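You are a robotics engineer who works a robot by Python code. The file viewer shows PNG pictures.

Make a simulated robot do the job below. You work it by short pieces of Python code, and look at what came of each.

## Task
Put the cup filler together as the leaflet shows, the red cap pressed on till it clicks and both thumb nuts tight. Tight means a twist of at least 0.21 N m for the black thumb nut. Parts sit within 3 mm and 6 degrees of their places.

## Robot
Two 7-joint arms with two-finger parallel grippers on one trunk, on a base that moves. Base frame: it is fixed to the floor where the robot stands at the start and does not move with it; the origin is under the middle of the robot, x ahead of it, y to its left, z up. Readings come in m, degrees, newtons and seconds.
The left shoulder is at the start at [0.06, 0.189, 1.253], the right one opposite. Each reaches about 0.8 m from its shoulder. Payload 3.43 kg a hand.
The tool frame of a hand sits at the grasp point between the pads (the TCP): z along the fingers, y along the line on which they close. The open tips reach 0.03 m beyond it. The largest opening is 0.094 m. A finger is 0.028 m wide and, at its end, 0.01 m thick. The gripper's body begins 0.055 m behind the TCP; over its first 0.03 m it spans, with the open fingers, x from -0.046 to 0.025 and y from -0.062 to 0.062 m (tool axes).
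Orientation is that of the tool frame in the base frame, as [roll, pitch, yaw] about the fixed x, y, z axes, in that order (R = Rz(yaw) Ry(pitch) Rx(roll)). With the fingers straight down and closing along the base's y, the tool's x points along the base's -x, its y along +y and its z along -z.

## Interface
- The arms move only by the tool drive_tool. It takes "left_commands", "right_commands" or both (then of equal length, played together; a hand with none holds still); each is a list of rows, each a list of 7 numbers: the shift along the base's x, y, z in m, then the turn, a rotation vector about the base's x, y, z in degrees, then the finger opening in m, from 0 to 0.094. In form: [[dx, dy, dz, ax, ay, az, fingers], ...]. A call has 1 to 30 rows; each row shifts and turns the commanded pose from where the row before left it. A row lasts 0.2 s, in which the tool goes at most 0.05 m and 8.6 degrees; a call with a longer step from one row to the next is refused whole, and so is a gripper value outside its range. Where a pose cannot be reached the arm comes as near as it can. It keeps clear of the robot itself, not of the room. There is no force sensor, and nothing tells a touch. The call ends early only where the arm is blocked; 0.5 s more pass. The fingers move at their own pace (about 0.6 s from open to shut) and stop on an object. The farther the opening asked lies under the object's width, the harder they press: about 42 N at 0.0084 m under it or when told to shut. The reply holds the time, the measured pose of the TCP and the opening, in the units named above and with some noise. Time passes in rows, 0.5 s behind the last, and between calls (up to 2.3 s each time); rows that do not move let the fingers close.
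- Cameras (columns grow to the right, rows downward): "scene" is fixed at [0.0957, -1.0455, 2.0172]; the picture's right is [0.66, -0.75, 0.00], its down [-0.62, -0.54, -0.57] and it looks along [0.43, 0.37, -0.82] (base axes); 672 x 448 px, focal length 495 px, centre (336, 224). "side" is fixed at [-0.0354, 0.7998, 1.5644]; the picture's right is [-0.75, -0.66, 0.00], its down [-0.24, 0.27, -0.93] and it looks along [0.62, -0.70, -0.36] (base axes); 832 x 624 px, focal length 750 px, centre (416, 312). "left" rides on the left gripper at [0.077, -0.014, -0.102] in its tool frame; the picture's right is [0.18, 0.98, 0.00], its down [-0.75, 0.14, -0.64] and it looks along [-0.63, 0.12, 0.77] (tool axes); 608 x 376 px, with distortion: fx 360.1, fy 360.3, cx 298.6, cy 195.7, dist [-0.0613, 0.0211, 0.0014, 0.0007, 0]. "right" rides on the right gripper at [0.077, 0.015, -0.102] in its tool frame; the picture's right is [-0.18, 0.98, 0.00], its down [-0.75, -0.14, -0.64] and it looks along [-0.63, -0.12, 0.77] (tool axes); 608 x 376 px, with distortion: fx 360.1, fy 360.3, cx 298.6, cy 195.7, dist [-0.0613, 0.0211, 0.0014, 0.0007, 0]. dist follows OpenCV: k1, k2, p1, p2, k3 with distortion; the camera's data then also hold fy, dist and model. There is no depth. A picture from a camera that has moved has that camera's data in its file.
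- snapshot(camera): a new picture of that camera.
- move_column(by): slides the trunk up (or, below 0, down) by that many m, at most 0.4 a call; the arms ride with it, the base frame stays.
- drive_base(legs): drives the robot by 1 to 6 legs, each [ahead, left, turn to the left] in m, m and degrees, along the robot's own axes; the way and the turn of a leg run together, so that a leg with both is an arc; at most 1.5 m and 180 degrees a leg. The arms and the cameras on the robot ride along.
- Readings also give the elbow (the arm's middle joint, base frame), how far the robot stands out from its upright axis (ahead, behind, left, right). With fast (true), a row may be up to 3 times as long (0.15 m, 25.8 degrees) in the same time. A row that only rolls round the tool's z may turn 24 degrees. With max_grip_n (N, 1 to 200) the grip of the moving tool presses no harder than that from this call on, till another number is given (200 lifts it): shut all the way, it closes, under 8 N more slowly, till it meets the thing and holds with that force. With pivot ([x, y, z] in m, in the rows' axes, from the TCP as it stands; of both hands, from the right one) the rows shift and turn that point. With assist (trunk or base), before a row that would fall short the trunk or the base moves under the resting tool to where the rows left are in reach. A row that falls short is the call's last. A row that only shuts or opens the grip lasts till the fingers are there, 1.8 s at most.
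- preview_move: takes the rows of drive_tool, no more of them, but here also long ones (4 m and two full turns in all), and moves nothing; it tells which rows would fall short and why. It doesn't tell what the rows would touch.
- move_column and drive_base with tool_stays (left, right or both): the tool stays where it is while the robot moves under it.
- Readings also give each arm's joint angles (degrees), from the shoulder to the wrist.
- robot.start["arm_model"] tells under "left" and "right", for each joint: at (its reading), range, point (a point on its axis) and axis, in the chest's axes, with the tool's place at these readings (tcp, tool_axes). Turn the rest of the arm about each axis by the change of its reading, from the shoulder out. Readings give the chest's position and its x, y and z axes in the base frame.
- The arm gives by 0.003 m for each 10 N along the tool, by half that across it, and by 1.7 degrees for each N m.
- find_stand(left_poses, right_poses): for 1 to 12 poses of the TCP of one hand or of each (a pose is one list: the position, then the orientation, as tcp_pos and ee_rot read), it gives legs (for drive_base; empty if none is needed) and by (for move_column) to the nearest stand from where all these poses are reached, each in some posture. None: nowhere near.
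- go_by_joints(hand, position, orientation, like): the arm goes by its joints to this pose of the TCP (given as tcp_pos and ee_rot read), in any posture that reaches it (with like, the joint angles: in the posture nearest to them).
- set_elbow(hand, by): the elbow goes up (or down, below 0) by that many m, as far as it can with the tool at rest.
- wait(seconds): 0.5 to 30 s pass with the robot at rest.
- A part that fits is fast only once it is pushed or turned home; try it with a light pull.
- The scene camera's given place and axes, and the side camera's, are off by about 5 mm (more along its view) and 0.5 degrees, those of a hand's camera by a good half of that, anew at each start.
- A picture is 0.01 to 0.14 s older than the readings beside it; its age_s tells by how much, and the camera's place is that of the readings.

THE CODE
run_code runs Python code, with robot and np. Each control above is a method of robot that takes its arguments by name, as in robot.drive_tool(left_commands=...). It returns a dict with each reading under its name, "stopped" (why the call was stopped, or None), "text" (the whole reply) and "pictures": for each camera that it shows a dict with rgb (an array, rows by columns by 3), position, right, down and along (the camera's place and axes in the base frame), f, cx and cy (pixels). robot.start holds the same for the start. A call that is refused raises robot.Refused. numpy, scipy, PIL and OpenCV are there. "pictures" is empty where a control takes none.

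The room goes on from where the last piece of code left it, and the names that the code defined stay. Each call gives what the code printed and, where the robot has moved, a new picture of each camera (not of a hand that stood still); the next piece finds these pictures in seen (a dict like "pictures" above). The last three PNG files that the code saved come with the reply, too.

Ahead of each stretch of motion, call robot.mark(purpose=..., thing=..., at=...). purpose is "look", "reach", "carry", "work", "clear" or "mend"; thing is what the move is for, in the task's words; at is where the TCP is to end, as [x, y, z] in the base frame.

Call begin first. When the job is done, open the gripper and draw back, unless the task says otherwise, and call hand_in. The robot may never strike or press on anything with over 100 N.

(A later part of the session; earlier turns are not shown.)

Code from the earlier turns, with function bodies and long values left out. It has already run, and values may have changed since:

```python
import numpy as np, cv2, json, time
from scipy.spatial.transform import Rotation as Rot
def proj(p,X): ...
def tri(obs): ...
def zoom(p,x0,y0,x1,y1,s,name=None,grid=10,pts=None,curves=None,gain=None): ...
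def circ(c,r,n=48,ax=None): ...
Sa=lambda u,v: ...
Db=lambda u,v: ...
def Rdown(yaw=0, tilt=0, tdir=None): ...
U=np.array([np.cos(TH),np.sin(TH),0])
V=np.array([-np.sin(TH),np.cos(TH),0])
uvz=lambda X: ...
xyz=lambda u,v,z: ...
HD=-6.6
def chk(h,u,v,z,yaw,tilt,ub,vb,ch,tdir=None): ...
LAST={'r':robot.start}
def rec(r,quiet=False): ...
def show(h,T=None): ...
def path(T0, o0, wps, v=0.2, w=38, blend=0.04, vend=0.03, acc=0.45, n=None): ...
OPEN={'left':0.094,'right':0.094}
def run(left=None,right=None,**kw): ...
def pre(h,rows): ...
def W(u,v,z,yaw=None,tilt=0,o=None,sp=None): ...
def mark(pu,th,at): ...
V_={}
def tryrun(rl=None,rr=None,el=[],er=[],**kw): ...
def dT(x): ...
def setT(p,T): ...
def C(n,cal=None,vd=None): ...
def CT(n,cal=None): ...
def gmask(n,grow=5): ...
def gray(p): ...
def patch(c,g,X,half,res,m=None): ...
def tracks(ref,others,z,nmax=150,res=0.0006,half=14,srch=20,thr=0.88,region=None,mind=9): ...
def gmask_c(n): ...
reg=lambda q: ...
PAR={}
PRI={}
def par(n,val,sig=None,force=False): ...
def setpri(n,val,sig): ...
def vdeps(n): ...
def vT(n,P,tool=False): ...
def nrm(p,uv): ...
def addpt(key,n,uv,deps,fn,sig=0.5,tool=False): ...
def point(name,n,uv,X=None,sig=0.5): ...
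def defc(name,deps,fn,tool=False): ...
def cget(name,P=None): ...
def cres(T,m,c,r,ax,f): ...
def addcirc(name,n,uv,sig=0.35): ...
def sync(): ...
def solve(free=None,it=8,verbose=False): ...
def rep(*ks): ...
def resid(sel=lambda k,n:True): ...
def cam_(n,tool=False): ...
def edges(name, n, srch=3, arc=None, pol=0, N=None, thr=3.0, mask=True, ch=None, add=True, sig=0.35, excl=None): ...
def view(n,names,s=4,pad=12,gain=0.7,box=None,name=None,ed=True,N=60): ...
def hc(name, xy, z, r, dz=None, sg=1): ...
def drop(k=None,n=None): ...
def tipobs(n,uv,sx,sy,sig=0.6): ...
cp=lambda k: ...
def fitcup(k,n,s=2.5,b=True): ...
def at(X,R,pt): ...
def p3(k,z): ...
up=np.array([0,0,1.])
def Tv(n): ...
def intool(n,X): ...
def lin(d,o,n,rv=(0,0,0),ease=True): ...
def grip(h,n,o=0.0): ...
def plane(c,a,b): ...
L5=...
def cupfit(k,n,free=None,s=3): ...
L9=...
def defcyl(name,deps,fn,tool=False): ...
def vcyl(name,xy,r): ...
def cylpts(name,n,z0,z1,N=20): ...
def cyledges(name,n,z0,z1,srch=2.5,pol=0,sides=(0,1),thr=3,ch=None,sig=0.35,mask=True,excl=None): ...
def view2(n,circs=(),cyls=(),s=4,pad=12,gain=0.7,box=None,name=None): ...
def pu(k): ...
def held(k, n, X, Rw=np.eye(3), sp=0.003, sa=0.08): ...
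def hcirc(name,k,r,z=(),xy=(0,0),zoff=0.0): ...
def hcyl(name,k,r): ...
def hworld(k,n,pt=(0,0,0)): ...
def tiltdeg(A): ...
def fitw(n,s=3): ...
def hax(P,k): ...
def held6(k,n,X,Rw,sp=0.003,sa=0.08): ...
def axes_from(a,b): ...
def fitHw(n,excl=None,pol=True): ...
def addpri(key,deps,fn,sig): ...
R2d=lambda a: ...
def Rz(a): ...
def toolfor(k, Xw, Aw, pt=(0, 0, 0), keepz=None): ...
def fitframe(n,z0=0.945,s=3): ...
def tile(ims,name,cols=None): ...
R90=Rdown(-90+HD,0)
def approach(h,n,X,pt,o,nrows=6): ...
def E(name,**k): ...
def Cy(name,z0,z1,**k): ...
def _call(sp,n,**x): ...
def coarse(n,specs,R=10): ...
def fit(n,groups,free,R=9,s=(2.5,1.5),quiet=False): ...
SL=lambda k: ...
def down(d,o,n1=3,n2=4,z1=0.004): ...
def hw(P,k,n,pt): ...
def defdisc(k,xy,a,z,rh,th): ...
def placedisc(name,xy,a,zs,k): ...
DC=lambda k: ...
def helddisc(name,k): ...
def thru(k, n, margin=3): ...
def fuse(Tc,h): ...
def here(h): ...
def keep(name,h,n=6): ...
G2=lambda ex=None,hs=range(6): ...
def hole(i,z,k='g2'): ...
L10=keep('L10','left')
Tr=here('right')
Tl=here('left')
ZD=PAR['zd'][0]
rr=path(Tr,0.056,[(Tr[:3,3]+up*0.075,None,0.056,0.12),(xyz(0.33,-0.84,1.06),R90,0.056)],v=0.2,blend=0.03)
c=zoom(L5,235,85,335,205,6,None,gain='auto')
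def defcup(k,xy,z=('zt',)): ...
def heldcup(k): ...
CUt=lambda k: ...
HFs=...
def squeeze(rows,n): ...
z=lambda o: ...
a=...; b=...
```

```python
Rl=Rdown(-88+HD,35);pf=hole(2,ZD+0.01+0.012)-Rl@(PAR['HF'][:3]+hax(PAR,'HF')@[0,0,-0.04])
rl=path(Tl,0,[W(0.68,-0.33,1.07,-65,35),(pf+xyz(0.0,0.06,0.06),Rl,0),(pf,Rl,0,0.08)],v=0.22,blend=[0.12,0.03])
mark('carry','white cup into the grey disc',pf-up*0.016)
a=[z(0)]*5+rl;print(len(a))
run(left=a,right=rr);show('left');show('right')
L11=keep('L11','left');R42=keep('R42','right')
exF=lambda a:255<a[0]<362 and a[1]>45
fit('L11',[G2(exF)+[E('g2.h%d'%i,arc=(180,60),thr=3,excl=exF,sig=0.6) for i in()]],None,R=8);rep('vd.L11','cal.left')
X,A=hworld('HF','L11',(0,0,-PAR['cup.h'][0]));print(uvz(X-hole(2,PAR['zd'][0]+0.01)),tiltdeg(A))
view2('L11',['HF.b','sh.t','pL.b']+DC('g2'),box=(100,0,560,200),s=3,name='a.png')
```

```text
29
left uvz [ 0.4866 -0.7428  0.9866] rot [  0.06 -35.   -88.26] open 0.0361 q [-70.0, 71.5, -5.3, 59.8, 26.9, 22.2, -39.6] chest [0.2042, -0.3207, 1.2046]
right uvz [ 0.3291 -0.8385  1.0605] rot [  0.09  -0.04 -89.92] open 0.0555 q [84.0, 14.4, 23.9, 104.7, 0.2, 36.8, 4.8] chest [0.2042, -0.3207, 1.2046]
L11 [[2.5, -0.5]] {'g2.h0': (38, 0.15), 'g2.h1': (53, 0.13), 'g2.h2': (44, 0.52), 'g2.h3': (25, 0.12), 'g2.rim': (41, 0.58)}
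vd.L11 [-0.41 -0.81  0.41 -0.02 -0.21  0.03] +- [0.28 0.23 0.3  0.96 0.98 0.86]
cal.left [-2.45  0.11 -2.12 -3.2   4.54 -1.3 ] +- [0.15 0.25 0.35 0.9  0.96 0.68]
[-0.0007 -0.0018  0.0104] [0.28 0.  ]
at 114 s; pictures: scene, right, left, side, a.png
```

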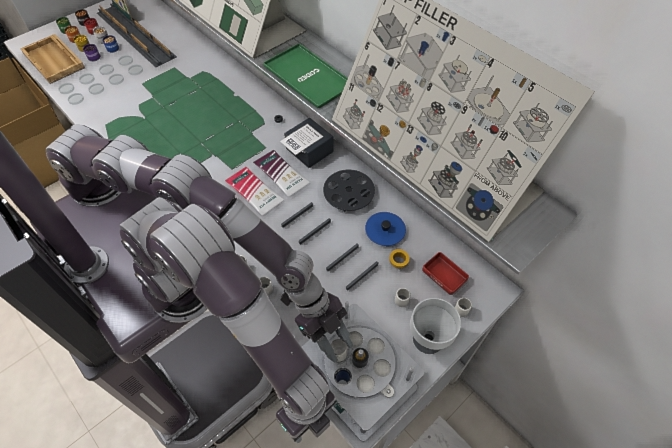

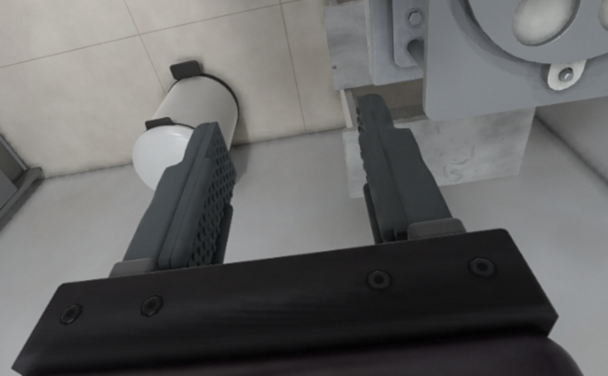

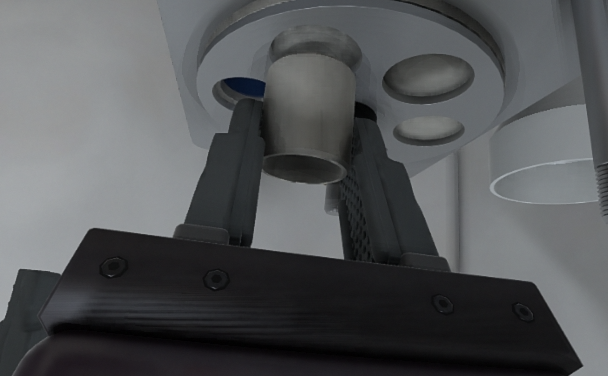

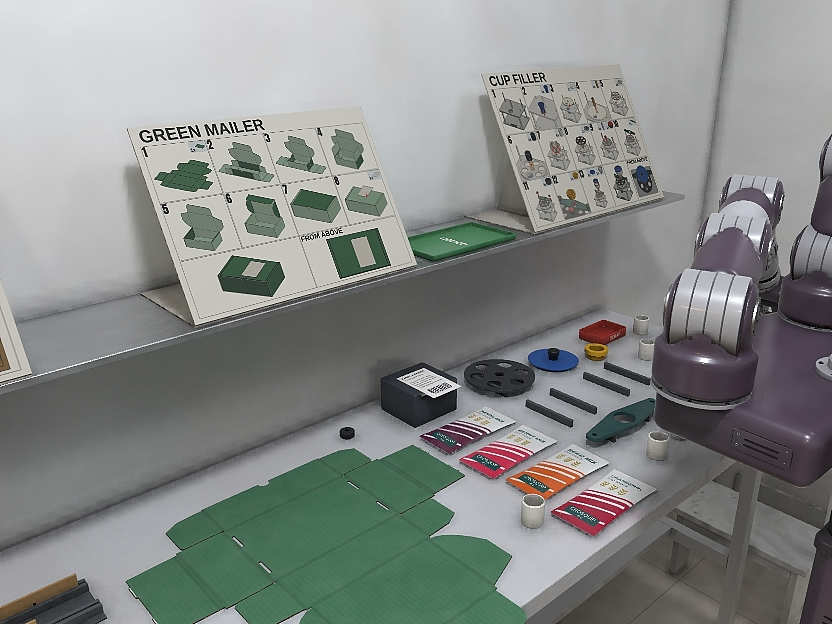

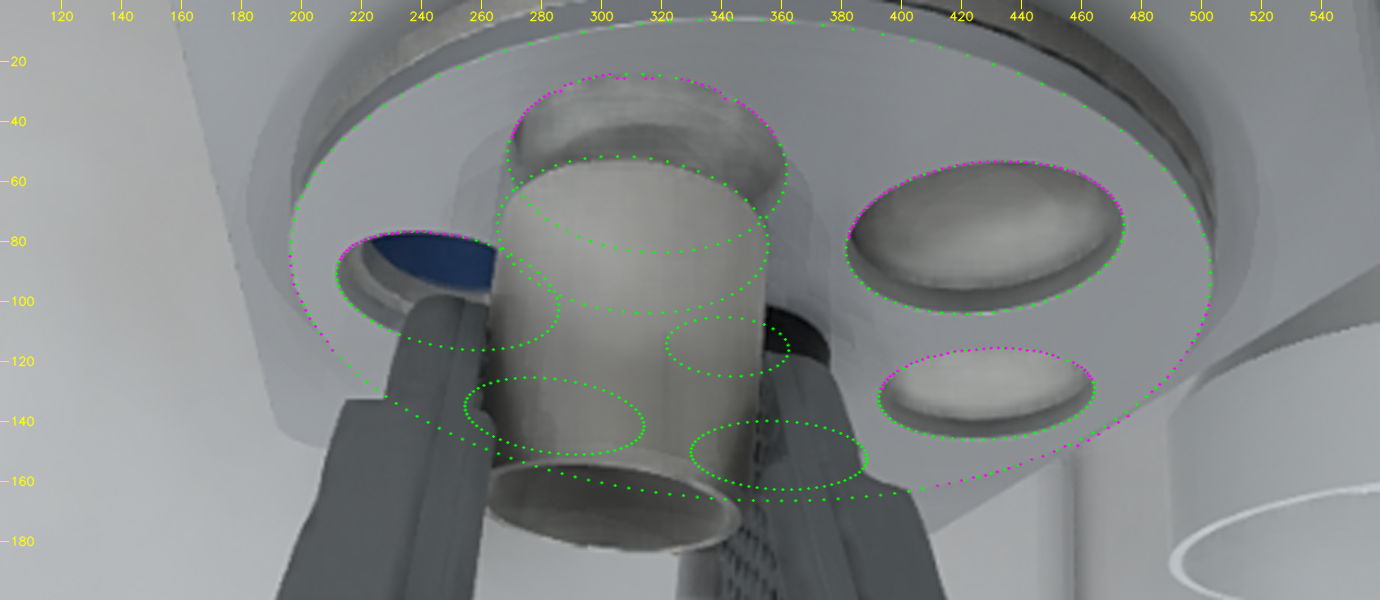

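```python
d=hole(2,PAR['zd'][0]+0.0055)-X+xyz(0,0.0002,0)
run(left=down(d,0,2,4,0.004));show('left');L12=keep('L12','left')
exF=lambda a:255<a[0]<362 and a[1]>56
fit('L12',[G2(exF)],['vd.L12'],R=8);rep('vd.L12')
X,A=hworld('HF','L12',(0,0,-PAR['cup.h'][0]));print(uvz(X-hole(2,PAR['zd'][0]+0.005)),tiltdeg(A))
view2('L12',['HF.b','HF.tt','g2.h2','g2.h1'],box=(220,20,420,200),s=5,name='a.png',gain='auto')
```

```text
left uvz [ 0.4869 -0.741   0.973 ] rot [  0.11 -35.09 -88.29] open 0.0361 q [-69.9, 72.6, -4.4, 59.3, 29.0, 20.9, -41.9] chest [0.2039, -0.3202, 1.2047]
L12 [[1.0, 0.0]] {'g2.h0': (36, 0.14), 'g2.h1': (55, 0.14), 'g2.h3': (19, 0.11), 'g2.rim': (35, 0.42)}
vd.L12 [-0.18 -0.32  0.13  0.19 -0.4  -0.38] +- [0.09 0.11 0.2  0.95 0.97 0.76]
[0.0001 0.0002 0.0019] [0.27 0.1 ]
at 115 s; pictures: scene, left, side, a.png
```

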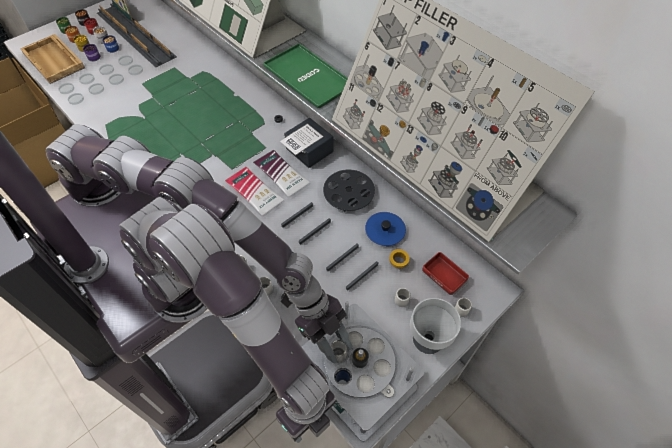

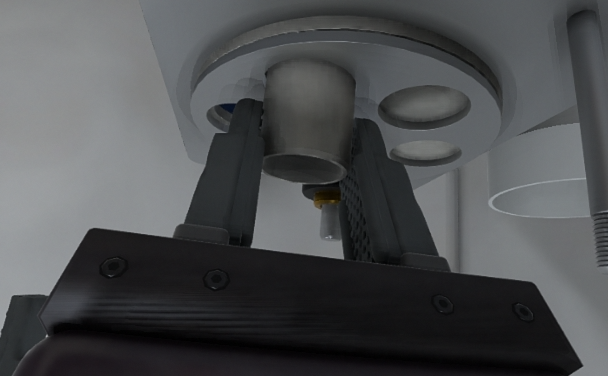

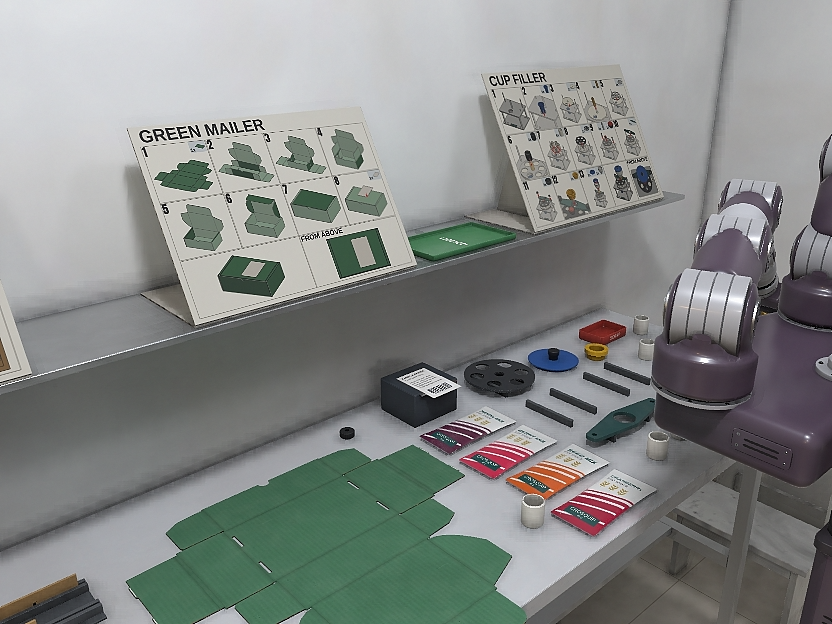

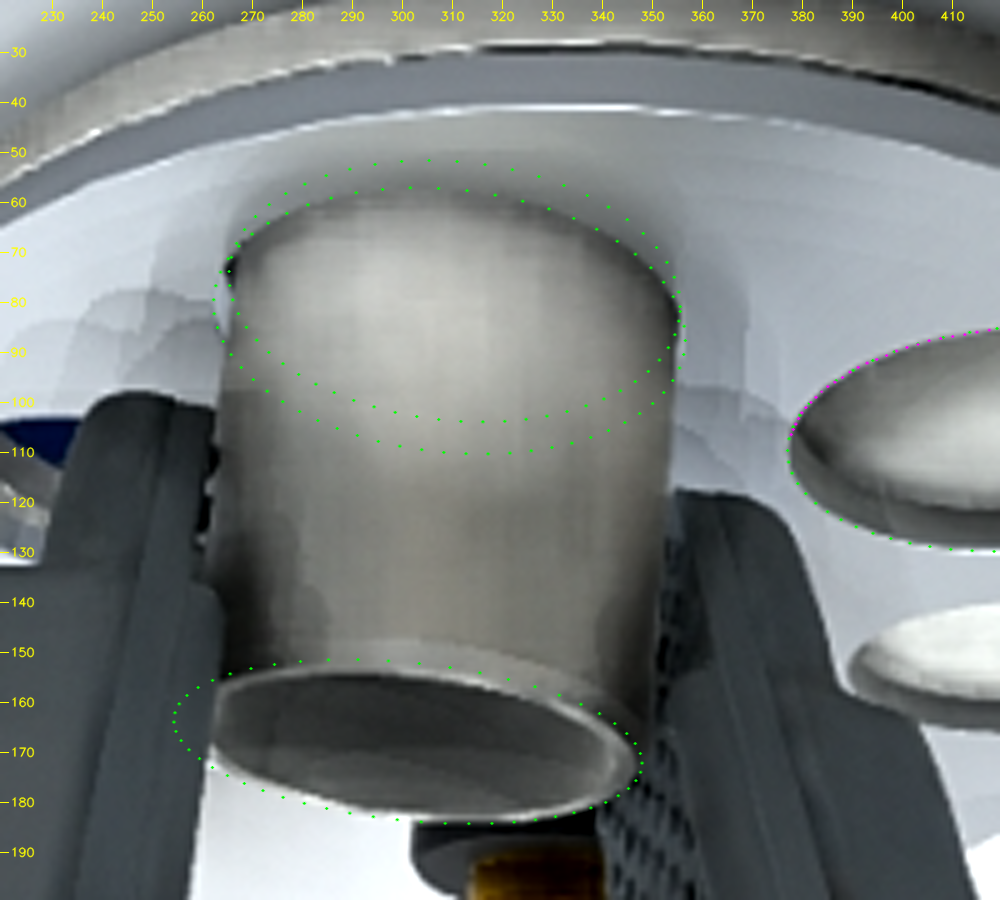

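```python
Tl=here('left');Tr=here('right')
mark('clear','white cup',Tl[:3,3]-Tl[:3,2]*0.05)
run(left=lin(up*-0.001,0,1)+[z(0.048)]*3);L13=keep('L13','left')
Tl=here('left');ZT=PAR['zt'][0]
tn=30;Rn=Rdown(-8+HD,tn);dn=np.r_[Rn[:2,2],0]/np.sin(np.radians(tn))
gn=at(p3('nut2',ZT+0.002)-dn*0.004,Rn,[0.014,0,0.03])
rl=path(Tl,0.048,[(Tl[:3,3]-Tl[:3,2]*0.06+up*0.01,None,0.048,0.12),W(0.62,-0.40,1.08,-66,32,0.05),W(0.76,0.0,0.96,-20,30,0.05),(gn-dn*0.03+up*0.03,Rn,0.05,0.12)],v=0.25,blend=[0.03,0.12,0.08])
gc=p3('cupC',ZT+PAR['cup.h'][0]-0.012+0.03)
rr=path(Tr,0.056,[(xyz(0.52,-0.79,1.06),R90,0.056),(xyz(0.70,-0.72,1.02),R90,0.056),(gc+up*0.028,R90,0.056,0.14)],v=0.22,blend=[0.1,0.06])
print(len(rl),len(rr));rr=[z(0.056)]*(len(rl)-len(rr))+rr
mark('reach','black thumb nut (left hand) and white cup (right hand)',gc)
t=robot.preview_move(left_commands=squeeze(rl+[[*(dn*0.03-up*0.03),0,0,0,0.05]],30),right_commands=squeeze(rr+[[0,0,-0.028,0,0,0,0.056]],30))['text'];print(t)
if t.startswith('every'):
    run(left=rl,right=rr);show('left');show('right');L14=keep('L14','left');R43=keep('R43','right')
```

```text
28 16
every row is in reach
left uvz [0.8952 0.044  0.8653] rot [  0.22 -30.1   -8.14] open 0.0504 q [19.1, 72.2, 15.0, 52.0, 45.2, 18.3, -67.0] chest [0.2084, -0.3184, 1.204]
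right uvz [ 0.7461 -0.7251  0.8873] rot [  0.07   0.05 -89.97] open 0.0555 q [27.8, 62.8, 16.2, 59.5, 0.2, 41.3, 61.0] chest [0.2084, -0.3184, 1.204]
at 123 s; pictures: scene, right, left, side
```

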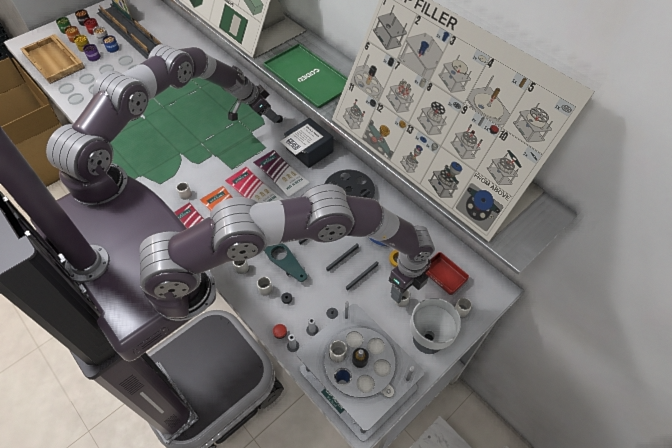

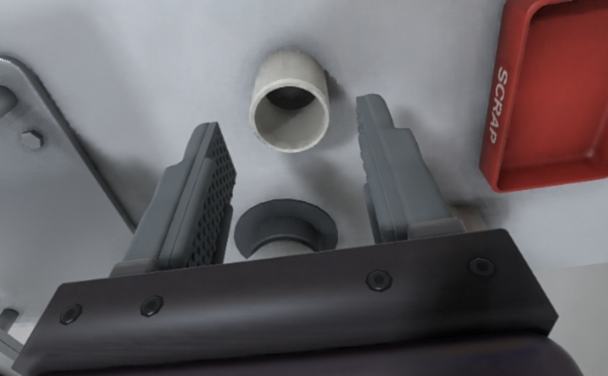

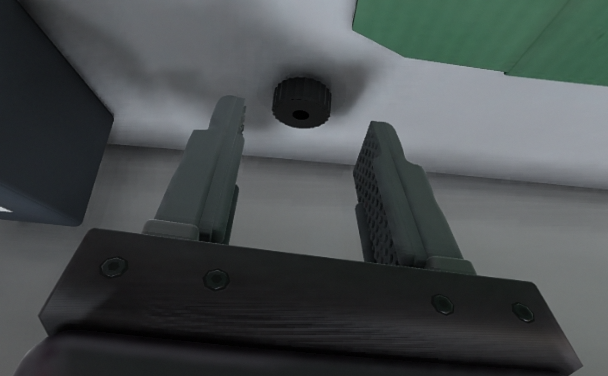

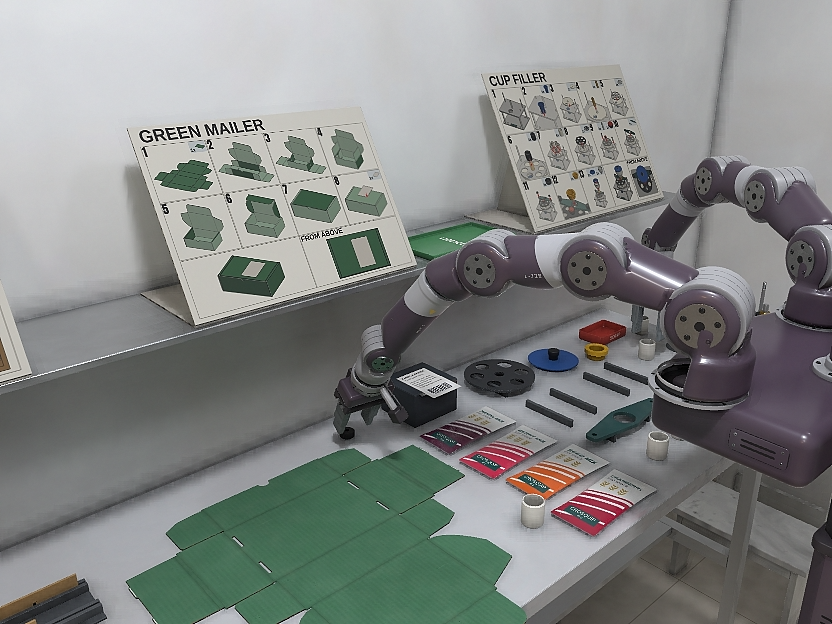

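```python
drop('nut2.b',n='R3')
NU=lambda k:[E(k+'.ti',pol=1,thr=1),E(k+'.to',arc=(180,80),pol=1,sig=0.6),E(k+'.b',arc=(0,60),pol=1,sig=0.8)]
CUv=lambda k,**kw:[E(k+'.ti',pol=1,arc=(0,100),thr=3,**kw),E(k+'.to',arc=(180,70),thr=3,**kw),Cy(k+'.c',0.806,0.834,thr=4,sig=0.6,**kw),E(k+'.b',arc=(0,50),thr=3,sig=0.8,**kw)]
fit('L14',NU('nut2'),None,R=8);fit('R43',CUv('cupC'),None,R=8)
rep('nut.h','nut.ro','nut.ri','cup.h','cup.ro','cup.ri','zt','vd.L14','vd.R43');print(pu('nut2'),pu('cupC'))
tile([view2('L14',['nut2.ti','nut2.to','nut2.b'],s=6,gain=0.4),view2('R43',['cupC.ti','cupC.to','cupC.b'],[('cupC.c',0.8,0.84)],s=4)],'a.png')
```

```text
L14 [[1.5, 0.5]] {'nut2.ti': (25, 0.18), 'nut2.to': (35, 0.4), 'nut2.b': (26, 0.43)}
R43 [[0.5, 0.5]] {'cupC.ti': (59, 0.52), 'cupC.to': (45, 0.36), 'cupC.c': (24, 0.23), 'cupC.b': (23, 0.82)}
nut.h [13.42] +- [0.27]
nut.ro [13.38] +- [0.16]
nut.ri [4.22] +- [0.07]
cup.h [41.07] +- [0.18]
cup.ro [19.02] +- [0.06]
cup.ri [15.93] +- [0.05]
zt [800.14] +- [0.36]
vd.L14 [ 0.28 -0.26  0.2   0.07  0.05 -0.  ] +- [0.36 0.37 0.54 1.09 1.09 1.1 ]
vd.R43 [ 0.06 -0.04  0.03 -0.02  0.05  0.  ] +- [0.53 0.52 0.43 1.08 1.08 1.1 ]
[0.9319 0.039 ] [ 0.7452 -0.7246]
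at 123 s; pictures: a.png
```

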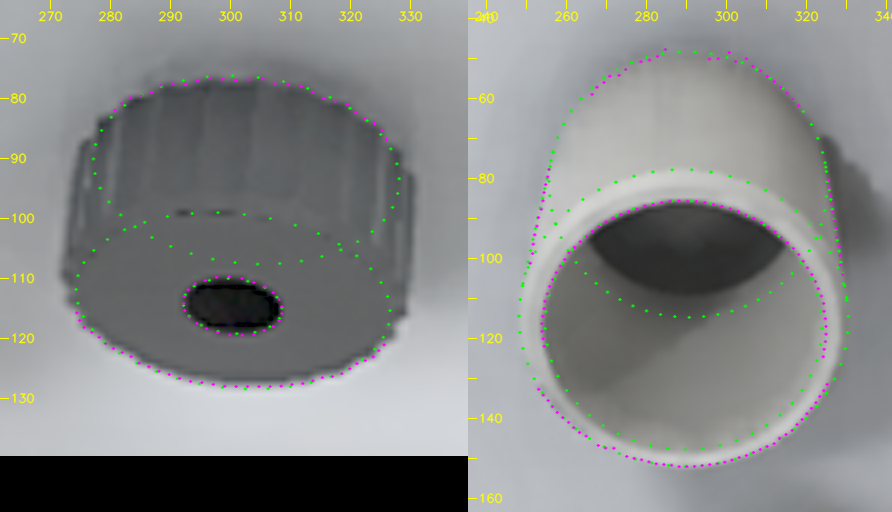

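```python
ZT=PAR['zt'][0];ZD=PAR['zd'][0]
T=Tv('L14');gn=at(p3('nut2',ZT+0.002)-dn*0.004,T[:3,:3],[0.014,0,0.03]);d=gn-T[:3,3]
mark('reach','black thumb nut',gn)
run(left=lin(d*0.6+up*0.003,0.05,4,ease=False)+lin(d*0.4-up*0.003,0.05,4,ease=False));L15=keep('L15','left');fit('L15',NU('nut2'),['vd.L15'],R=8)
T=Tv('L15');low=T[:3,3]+T[:3,:3]@[0.014,0,0.03];q=intool('L15',p3('nut2',ZT+0.007));print('lowest corner',low[2]-ZT,'nut in tool',q)
assert abs(q[1])<0.003 and low[2]-ZT<0.0045
grip('left',25);L16=keep('L16','left')
def pickcup(k,n,nn,hk,zt_=0.018):
    mark('reach','white cup',p3(k,ZT+0.041+zt_))
    run(right=approach('right',n,p3(k,ZT+PAR['cup.h'][0]),[0,0,zt_],0.056,5));keep(nn,'right',4);fit(nn,CUv(k),['vd.'+nn,k],R=8,quiet=True)
    q=intool(nn,p3(k,ZT+PAR['cup.h'][0]));print('cup in tool',q)
    assert abs(q[0])<0.003 and abs(q[1])<0.003
    r=grip('right',22);assert 0.033<r['right_opening']<0.04
    held(hk,nn,p3(k,ZT+PAR['cup.h'][0]),sp=0.0012,sa=0.01);PRI[hk][1][2]=0.0005;PAR[hk][1]=0;PRI[hk][0][1]=0;heldcup(hk)
    keep(nn+'g','right',4);fit(nn+'g',HCv(hk),[hk],R=4,quiet=True);rep(hk)
HCv=lambda k:[E(k+'.ti',pol=1,arc=(0,55),thr=3,mask=False),E(k+'.to',arc=(180,40),thr=3,mask=False),E(k+'.b',arc=(0,55),thr=3,sig=0.8,mask=False)]
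pickcup('cupC','R43','R44','HC')
def cuphover(hk,i,R,dz=0.009):
    return hole(i,ZD+0.01+dz)-R@(PAR[hk][:3]+hax(PAR,hk)@[0,0,-PAR['cup.h'][0]])
Tl=here('left');Tr=here('right');pf=cuphover('HC',0,R90)
rl=path(Tl,0,[(Tl[:3,3]+xyz(-0.012,0,0.025),None,0,0.08),W(0.80,0.10,0.92,-8,30),W(0.58,0.27,1.02,10,30)],v=0.2,blend=[0.012,0.08])
rr=path(Tr,0,[(Tr[:3,3]+up*0.04,None,0,0.1),(xyz(0.68,-0.745,1.04),R90,0),(pf+up*0.045+xyz(0.005,0,0),R90,0),(pf,R90,0,0.08)],v=0.2,blend=[0.02,0.05,0.025],vend=0.02)
mark('carry','white cup into the grey disc',pf-up*0.014)
if tryrun(rl,rr): L17=keep('L17','left');R45=keep('R45','right')
```

```text
L15 [[-1.0, 2.5]] {'nut2.ti': (32, 0.23), 'nut2.to': (45, 0.35), 'nut2.b': (33, 0.61)}
lowest corner 0.0003849076287411046 nut in tool [ 0.0072 -0.0003  0.0263]
grip left 0.0282
cup in tool [0.0008 0.0007 0.0177]
grip right 0.0366
HC [ 0.15  0.02 17.58 -4.98 -1.54] +- [0.16 0.09 0.25 3.55 4.88]
left uvz [0.5796 0.2701 1.0219] rot [  0.15 -30.3    9.76] open 0.0282 q [64.7, 18.9, 44.3, 80.7, 56.9, 29.2, -103.3] chest [0.2048, -0.3181, 1.2071]
right uvz [ 0.5627 -0.7958  0.9967] rot [  0.3   -0.04 -89.93] open 0.0366 q [49.1, 29.2, 27.2, 89.1, 0.4, 34.3, 39.6] chest [0.2048, -0.3181, 1.2071]
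at 133 s; pictures: scene, right, left, side
```

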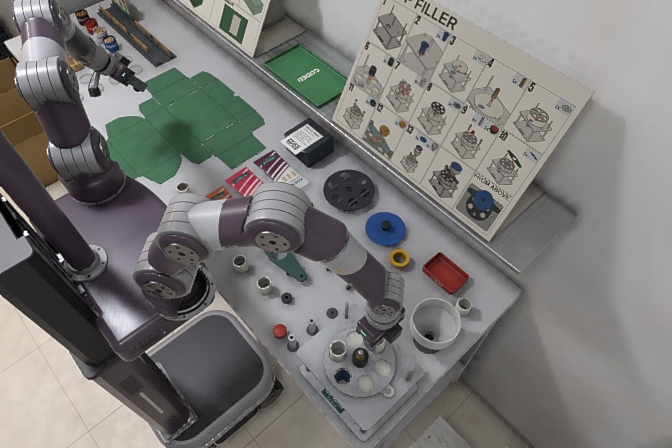

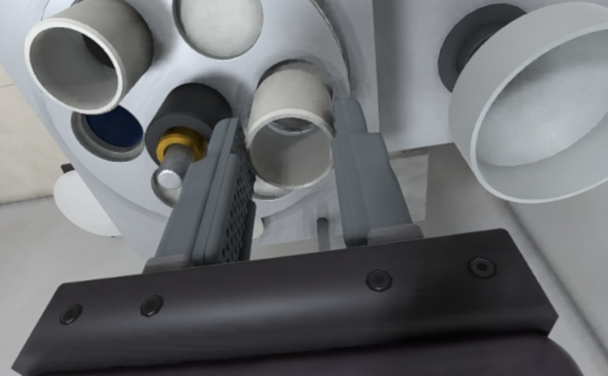

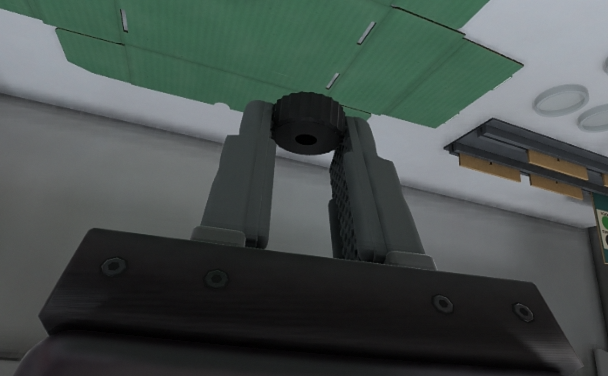

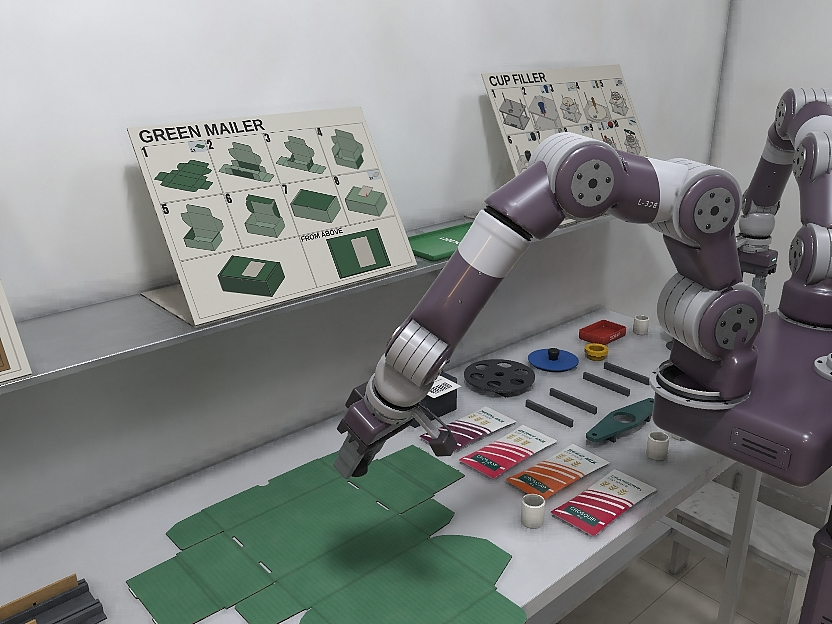

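```python
FILLED=[2];GK=['g2']
def hullmask(n,items,grow=3):
    m=np.zeros(V_[n]['rgb'].shape[:2],np.uint8)
    for pts3,tool in items:
        c=cam_(n,tool);ok=((pts3-c['position'])@c['along'])>0.03
        q=proj(c,pts3[ok]);q=q[(np.abs(q)<1500).all(1)]
        if len(q)>2: cv2.fillConvexPoly(m,cv2.convexHull(np.round(q).astype(np.int32)),1)
    m=cv2.dilate(m,np.ones((2*grow+1,)*2,np.uint8));return lambda a:m[int(a[1]),int(a[0])]>0
def wc(xy,r,z0,z1): return (np.vstack([circ(np.r_[xy[:2],z0],r,24),circ(np.r_[xy[:2],z1],r,24)]),False)
def hcy(k,r,z0,z1): A=hax(PAR,k);return (np.vstack([circ(PAR[k][:3]+A[:,2]*zz,r,24,A) for zz in(z0,z1)]),True)
def newdisc():
    o=GK[-1];k='g%d'%(len(GK)+2);par(k,PAR[o],0.003);par(k+'.a',PAR[o+'.a'],0.05);placedisc(k,k,k+'.a',['zd','w.th','g.th'],'g')
    addpri(k+'.link',[k,k+'.a',o,o+'.a'],lambda P:np.r_[P[k]-P[o],(P[k+'.a']-P[o+'.a'])*0.04],0.0002);GK.append(k);return k
def fitdisc(n,hk,free=None):
    k=GK[-1];zd=PAR['zd'][0]
    cups=[wc(hole(i,0,k),0.0195,zd+0.01,zd+0.047) for i in FILLED]+([hcy(hk,0.0195,-0.041,0)] if hk else [])
    ex=hullmask(n,cups+[wc(PAR['sh'],0.018,zd+0.01,zd+0.043),wc(PAR['sh'],0.0105,zd+0.04,zd+0.051),wc(PAR['sh'],0.0065,zd+0.05,zd+0.067)])
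    ex2=hullmask(n,cups[-1:] if hk else [])
    sp=[E('%s.h%d'%(k,i),arc=(0,75),thr=2,excl=ex) for i in range(6) if i not in FILLED]+[E(k+'.rim',arc=(180,110),thr=3,excl=ex,sig=0.7),E('sh.t',arc=(180,80),thr=2,excl=ex2)]
    sp+=[E('%s.h%db'%(k,i),arc=(180,55),thr=2,excl=ex,pol=-1,sig=0.6) for i in range(6) if i not in FILLED and i!=3]
    fit(n,sp,free or ['vd.'+n,k,k+'.a'],R=7)
def cuperr(hk,n,i,z):
    X,A=hworld(hk,n,(0,0,-PAR['cup.h'][0]));return X-hole(i,z,GK[-1]),A
newdisc();fitdisc('R45','HC');rep('vd.R45');print(pu(GK[-1]),np.degrees(PAR[GK[-1]+'.a']-PAR['fa']))
e,A=cuperr('HC','R45',0,PAR['zd'][0]+0.01);print(uvz(e),tiltdeg(A))
def setcup(hk,n,nn,i,o=0.0425):
    e,A=cuperr(hk,n,i,PAR['zd'][0]+0.0053);assert np.linalg.norm(e[:2])<0.004
    run(right=down(-e,0,2,3,0.003));keep(nn,'right',4);fitdisc(nn,hk,['vd.'+nn])
    e,A=cuperr(hk,nn,i,PAR['zd'][0]+0.005);print('after',uvz(e),tiltdeg(A))
    if e[2]<0.0025:
        mark('clear','white cup',here('right')[:3,3]+up*0.05);run(right=[z(o)]*2);FILLED.append(i);keep(nn+'r','right',4);return True
setcup('HC','R45','R46',0)
view2('R45',['HC.b','HC.ti','sh.t']+DC(GK[-1]),box=(60,0,420,240),s=3,name='a.png')
```

```text
R45 [[1.5, 1.0]] {'g3.h0': (42, 0.45), 'g3.h1': (14, 0.17), 'g3.h3': (12, 0.31), 'g3.rim': (45, 0.27), 'sh.t': (15, 0.54), 'g3.h1b': (25, 0.38), 'g3.h5b': (10, 0.23)}
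vd.R45 [-0.5  -0.41  0.68 -0.67  1.25 -0.23] +- [0.15 0.12 0.17 0.98 0.99 1.07]
[ 0.5122 -0.7958] [-0.0526]
[-0.0013 -0.0005  0.0092] [-0.38  0.28]
R46 [[0.5, 1.0]] {'g3.h1': (19, 0.16), 'g3.h3': (12, 0.13), 'g3.rim': (55, 0.51), 'sh.t': (16, 0.73), 'g3.h1b': (26, 0.47), 'g3.h5b': (18, 0.21)}
after [0.0006 0.0005 0.0012] [-0.24  0.48]
at 136 s; pictures: scene, right, side, a.png
```

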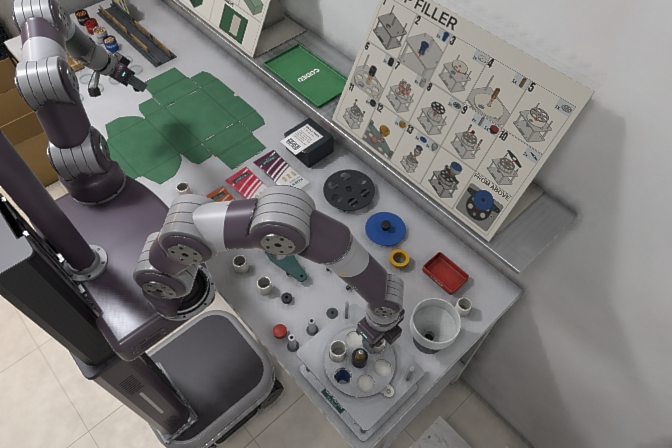

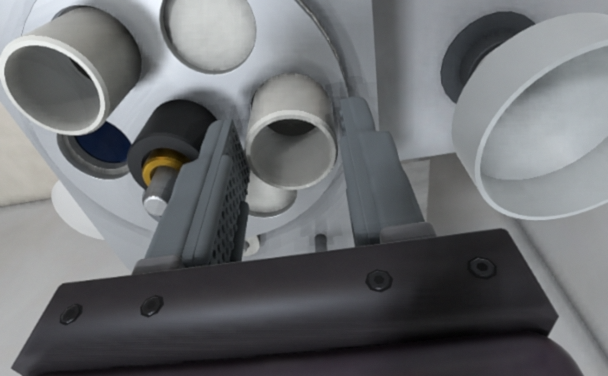

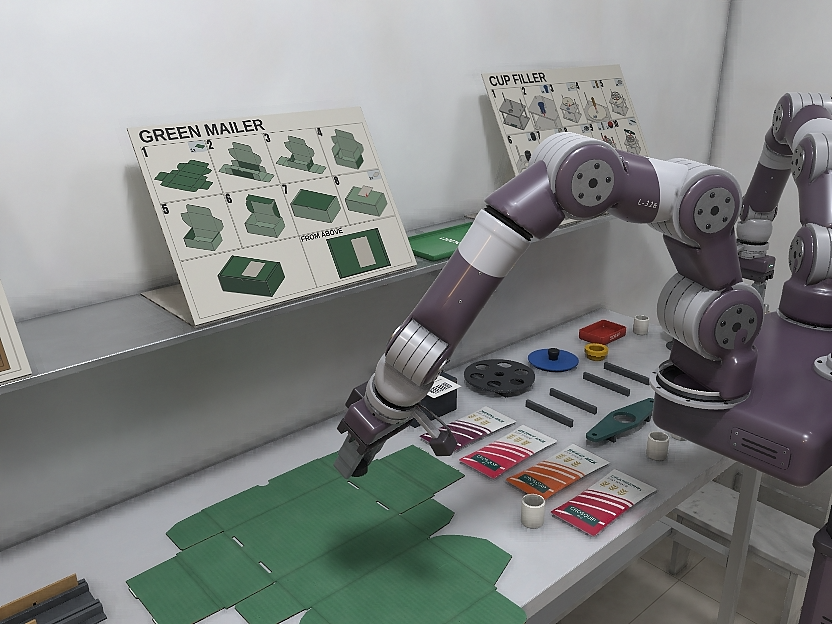

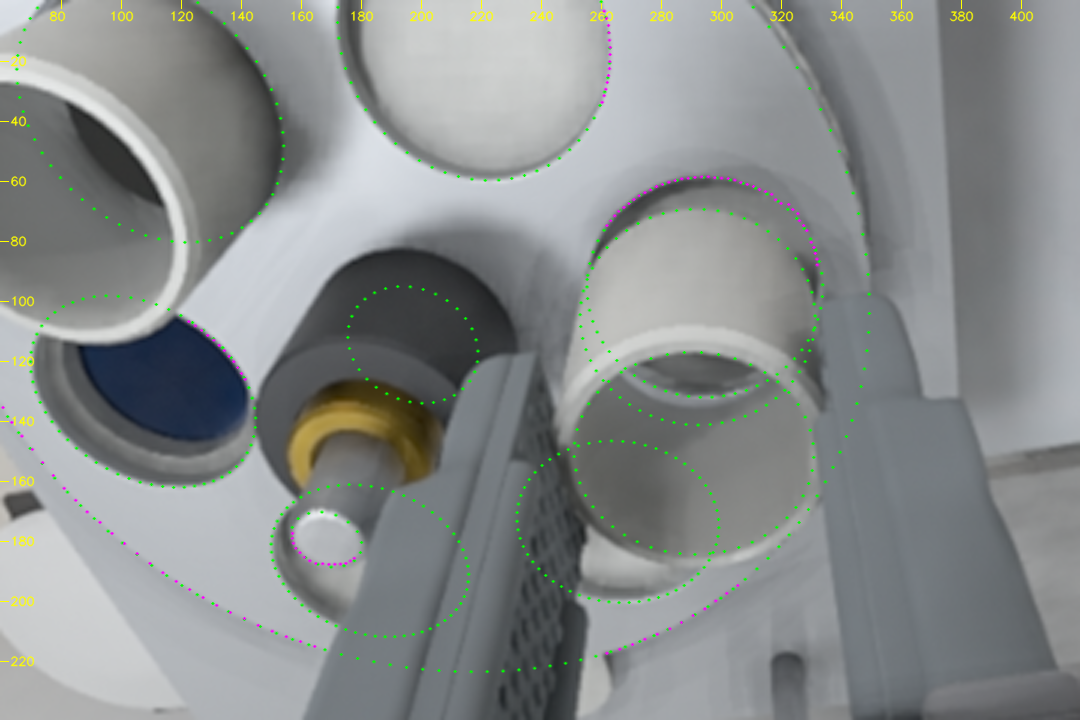

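```python
X,e=tri([(cam_('S0'),Sa(1058,363)),(cam_('D0'),Db(838,127))]);print(uvz(X))
par('hp',X[:2],0.01);par('hp.z',X[2],0.005);par('hp.ro',0.056,0.004);par('hp.ri',0.053,0.004);par('hp.zc',0.885,0.01)
hc('hp.to','hp','hp.z','hp.ro');hc('hp.ti','hp','hp.z','hp.ri');hc('hp.cb','hp','hp.zc','hp.ro');vcyl('hp.c','hp','hp.ro')
for s in(4,2,1.2):
    for n in('R45','R46','R23','R9','R8','D0','S0'):
        exn=(lambda a:a[0]>243) if n=='R8' else ((lambda a:a[0]<672) if n=='D0' else None)
        edges('hp.ti',n,min(s,2) if n[0]!='R' else s,arc=(0,70),pol=1,thr=2,excl=exn,sig=0.6);edges('hp.to',n,min(s,2) if n[0]!='R' else s,arc=(180,70),pol=-1,thr=2,excl=exn,sig=0.6)
    solve(free=lambda k:k[:2]=='hp')
rep('hp.z','hp.ro','hp.ri');print(pu('hp'),resid(lambda k,n:k[:2]=='hp'))
tile([view2('R9',['hp.to','hp.ti','hp.cb'],box=(425,0,608,140),s=4),view2('D0',['hp.to','hp.ti','hp.cb'],box=(660,285,720,360),s=8)],'a.png')
ch=np.array(LAST['r']['chest position']);hd=LAST['r']['robot x, y, heading'][2]
def corners(p,R,o=0.056):
    P=[[x,y,zz] for x in(-0.025,0,0.025) for y in(-0.046,0.046) for zz in(-0.055,-0.07,-0.085,-0.1)]+[[x,s*(o/2+0.017),zz] for x in(-0.017,0.017) for s in(-1,1) for zz in(-0.055,-0.04,0)]+[[0.077+a,0.0145+b,-0.102+c] for a in(-.022,.022) for b in(-.016,.016) for c in(-.022,.022)]
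    return p+np.array(P)@R.T
for yaw,tl in((-60,35),(-68,35),(-75,35),(-68,30),(-65,40)):
    R=Rdown(yaw+HD,tl);p=at(p3('cupD',0.835),R,[0,0,0.016]);c=corners(p,R);c=c[c[:,2]<PAR['hp.z'][0]+0.004]
    clr=np.linalg.norm(c[:,:2]-PAR['hp'],axis=1).min()-PAR['hp.ro'][0];w=p-R[:,2]*0.205;sh=ch+Rz(np.radians(hd))@[0.0595,-0.1874,0]
    print(yaw,tl,round(clr,4),np.round(uvz(w),3),[round(float(np.linalg.norm(w-sh-up*dz)),3) for dz in(0,-0.05,-0.09)])
```

```text
[ 0.7158 -0.8459  0.9221]
hp.z [922.59] +- [0.23]
hp.ro [57.51] +- [0.24]
hp.ri [54.58] +- [0.23]
[ 0.7164 -0.8443] {('hp.ti', 'R45'): (52, 0.2), ('hp.to', 'R45'): (26, 0.21), ('hp.ti', 'R46'): (49, 0.16), ('hp.to', 'R46'): (24, 0.23), ('hp.ti', 'R23'): (43, 0.2), ('hp.to', 'R23'): (20, 0.13), ('hp.ti', 'R9'): (51, 0.17), ('hp.to', 'R9'): (59, 0.19), ('hp.ti', 'R8'): (35, 0.11), ('hp.to', 'R8'): (35, 0.22), ('hp.ti', 'D0'): (20, 0.21), ('hp.to', 'D0'): (22, 0.23), ('hp.ti', 'S0'): (26, 0.33), ('hp.to', 'S0'): (29, 0.46)}
-60 35 0.0028 [ 0.779 -0.741  1.016] [0.581, 0.566, 0.558]
-68 35 0.0114 [ 0.795 -0.733  1.016] [0.591, 0.576, 0.568]
-75 35 0.017 [ 0.81  -0.728  1.016] [0.601, 0.587, 0.579]
-68 30 0.0114 [ 0.801 -0.748  1.026] [0.599, 0.586, 0.578]
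-65 40 0.0085 [ 0.783 -0.722  1.004] [0.579, 0.564, 0.554]
at 136 s; pictures: a.png
```

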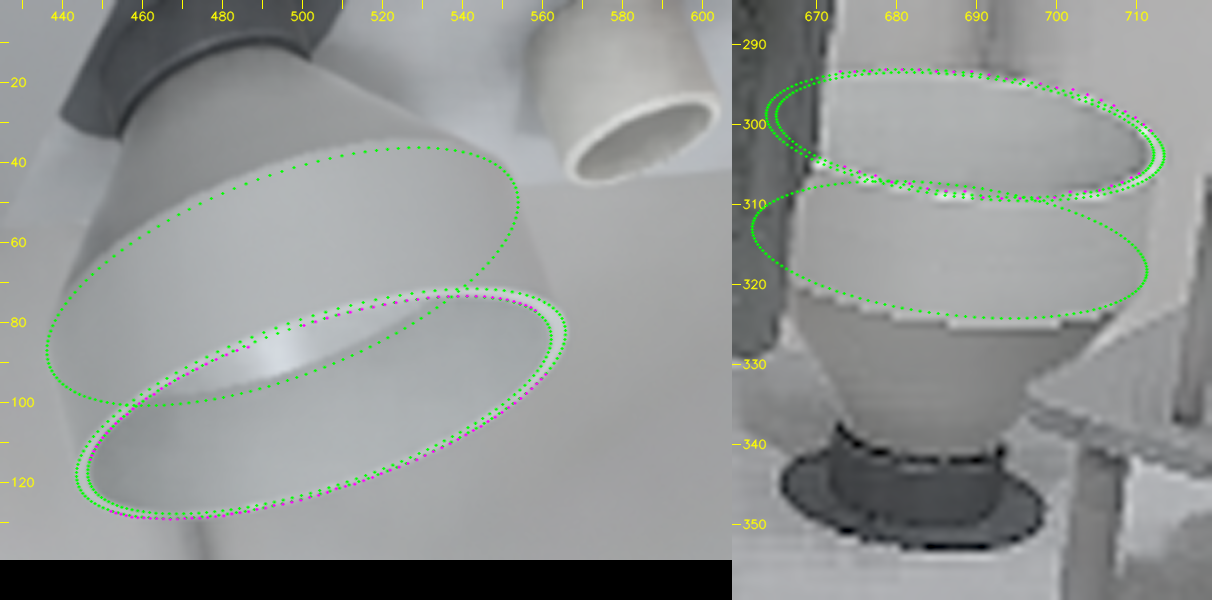

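```python
def Ry_(yaw): return Rdown(yaw+HD,0)
def gocup(k,yaw,n):
    T=here('right');o=OPEN['right'];g=p3(k,ZT+PAR['cup.h'][0]+0.018);q=uvz(g)
    mark('reach','white cup',g)
    far=q[1]>-0.2
    wp=[(np.r_[T[:2,3],1.035],None,o,0.12),(xyz(0.505,-0.64,1.04),Ry_(yaw),0.056)]+([(xyz(0.56,-0.33,1.0),Ry_(yaw),0.056)] if far else [])+[(g+up*0.10,Ry_(yaw),0.056),(g+up*0.028,Ry_(yaw),0.056,0.12)]
    rr=path(T,o,wp,v=0.24,w=50,blend=[0.02,0.07]+([0.12] if far else [])+[0.05])
    assert tryrun(None,rr,[],[[0,0,-0.028,0,0,0,0.056]])
    keep(n,'right',4);drop(k,n='S0');fit(n,CUv(k),['vd.'+n,k],R=9);print(pu(k))
def carrycup(hk,i,yaw,n):
    T=here('right');pf=cuphover(hk,i,Ry_(yaw));far=uvz(T[:3,3])[1]>-0.2
    mark('carry','white cup into the grey disc',pf-up*0.014)
    wp=[(T[:3,3]+up*0.09,None,0,0.14)]+([(xyz(0.56,-0.33,1.02),Ry_(yaw),0)] if far else [])+[(xyz(0.505,-0.63,1.065),Ry_(yaw),0),(np.r_[pf[:2],1.06],Ry_(yaw),0,0.16),(pf,Ry_(yaw),0,0.07)]
    rr=path(T,0,wp,v=0.24,w=50,blend=[0.04]+([0.12] if far else [])+[0.07,0.016],vend=0.02)
    assert tryrun(None,rr)
    keep(n,'right',4);newdisc();fitdisc(n,hk);e,A=cuperr(hk,n,i,PAR['zd'][0]+0.01);print('hover',uvz(e),tiltdeg(A),'disc',pu(GK[-1]),np.degrees(PAR[GK[-1]+'.a']-PAR['fa']))
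gocup('cupB',-30,'R47');pickcup('cupB','R47','R48','HB2');carrycup('HB2',4,-30,'R49')
view2('R49',['HB2.b','HB2.ti','sh.t']+DC(GK[-1]),box=(150,0,560,240),s=3,name='a.png')
```

```text
Traceback (most recent call last):
  File "code76", line 18, in <module>
    gocup('cupB',-30,'R47');pickcup('cupB','R47','R48','HB2');carrycup('HB2',4,-30,'R49')
    ~~~~~^^^^^^^^^^^^^^^^^^
  File "code76", line 9, in gocup
    assert tryrun(None,rr,[],[[0,0,-0.028,0,0,0,0.056]])
           ~~~~~~^^^^^^^^^^^^^^^^^^^^^^^^^^^^^^^^^^^^^^^
  File "code13", line 9, in tryrun
    r=run(rl,rr,**kw)
Refused: row 4 steps farther than a row can; nothing moved
at 136 s; pictures: scene, side
```

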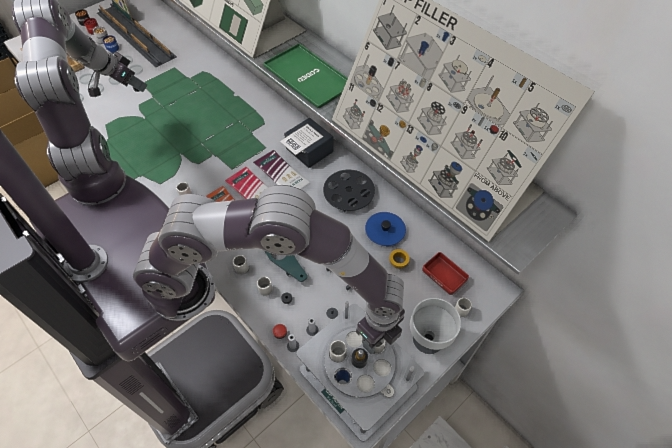

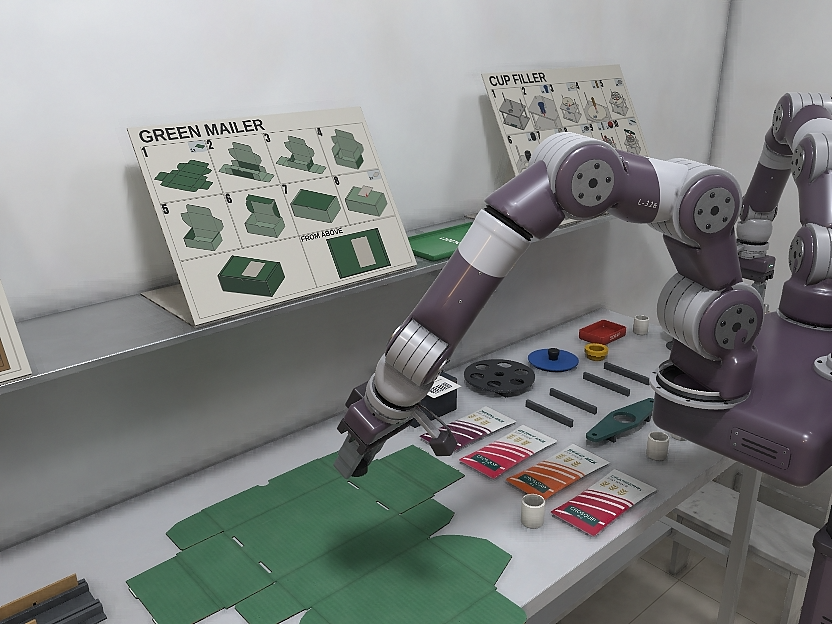

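```python
def yawof(T): return np.degrees(np.arctan2(-T[:3,0]@V,-T[:3,0]@U))
def gocup(k,yaw,n):
    T=here('right');o=OPEN['right'];g=p3(k,ZT+PAR['cup.h'][0]+0.018);q=uvz(g);y0=yawof(T)
    mark('reach','white cup',g)
    far=q[1]>-0.2
    wp=[(np.r_[T[:2,3],1.042],None,o,0.12),(xyz(0.505,-0.64,1.05),Ry_(y0+(yaw-y0)*0.45),0.056)]+([(xyz(0.56,-0.33,1.0),Ry_(yaw),0.056)] if far else [])+[(g+up*0.10,Ry_(yaw),0.056),(g+up*0.028,Ry_(yaw),0.056,0.12)]
    rr=path(T,o,wp,v=0.23,w=40,blend=[0.02,0.07]+([0.12] if far else [])+[0.05])
    assert tryrun(None,rr,[],[[0,0,-0.028,0,0,0,0.056]])
    keep(n,'right',4);drop(k,n='S0');fit(n,CUv(k),['vd.'+n,k],R=9);print(pu(k))
def carrycup(hk,i,yaw,n):
    T=here('right');pf=cuphover(hk,i,Ry_(yaw));far=uvz(T[:3,3])[1]>-0.2
    mark('carry','white cup into the grey disc',pf-up*0.014)
    wp=[(T[:3,3]+up*0.09,None,0,0.14)]+([(xyz(0.56,-0.33,1.02),Ry_(yaw),0)] if far else [])+[(xyz(0.505,-0.63,1.07),Ry_(yaw),0),(np.r_[pf[:2],1.062],Ry_(yaw),0,0.16),(pf,Ry_(yaw),0,0.07)]
    rr=path(T,0,wp,v=0.23,w=40,blend=[0.04]+([0.12] if far else [])+[0.06,0.016],vend=0.02)
    assert tryrun(None,rr)
    keep(n,'right',4);newdisc();fitdisc(n,hk);e,A=cuperr(hk,n,i,PAR['zd'][0]+0.01);print('hover',uvz(e),tiltdeg(A),'disc',pu(GK[-1]),np.degrees(PAR[GK[-1]+'.a']-PAR['fa']))
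gocup('cupB',-30,'R47');pickcup('cupB','R47','R48','HB2');carrycup('HB2',4,-30,'R49')
view2('R49',['HB2.b','HB2.ti','sh.t']+DC(GK[-1]),box=(150,0,560,240),s=3,name='a.png')
```

```text
right uvz [ 0.4935 -0.4507  0.887 ] rot [  0.08   0.05 -30.37] open 0.0566 q [-9.1, 17.0, 57.2, 115.3, -1.3, -9.6, 39.9] chest [0.2055, -0.3157, 1.2033]
R47 [[0.0, -2.0]] {'cupB.ti': (58, 0.48), 'cupB.to': (49, 0.39), 'cupB.c': (22, 0.47), 'cupB.b': (22, 0.61)}
[ 0.4945 -0.4512]
cup in tool [ 0.0012 -0.0002  0.0179]
grip right 0.0367
HB2 [ 0.77 -0.02 18.1   0.11 -4.57] +- [0.15 0.09 0.26 4.75 4.42]
right uvz [ 0.4881 -0.8411  0.9955] rot [  0.32   0.09 -29.81] open 0.037 q [61.4, 30.4, 23.0, 92.9, 0.5, 33.9, -32.9] chest [0.2057, -0.3168, 1.2031]
R49 [[2.0, 0.0]] {'g4.h1': (20, 0.32), 'g4.h4': (38, 0.17), 'g4.rim': (34, 0.27), 'sh.t': (17, 0.43), 'g4.h1b': (22, 0.35)}
hover [ 0.0005 -0.0007  0.0077] [-0.27 -0.18] disc [ 0.5124 -0.7953] [0.3136]
at 148 s; pictures: scene, right, side, a.png
```

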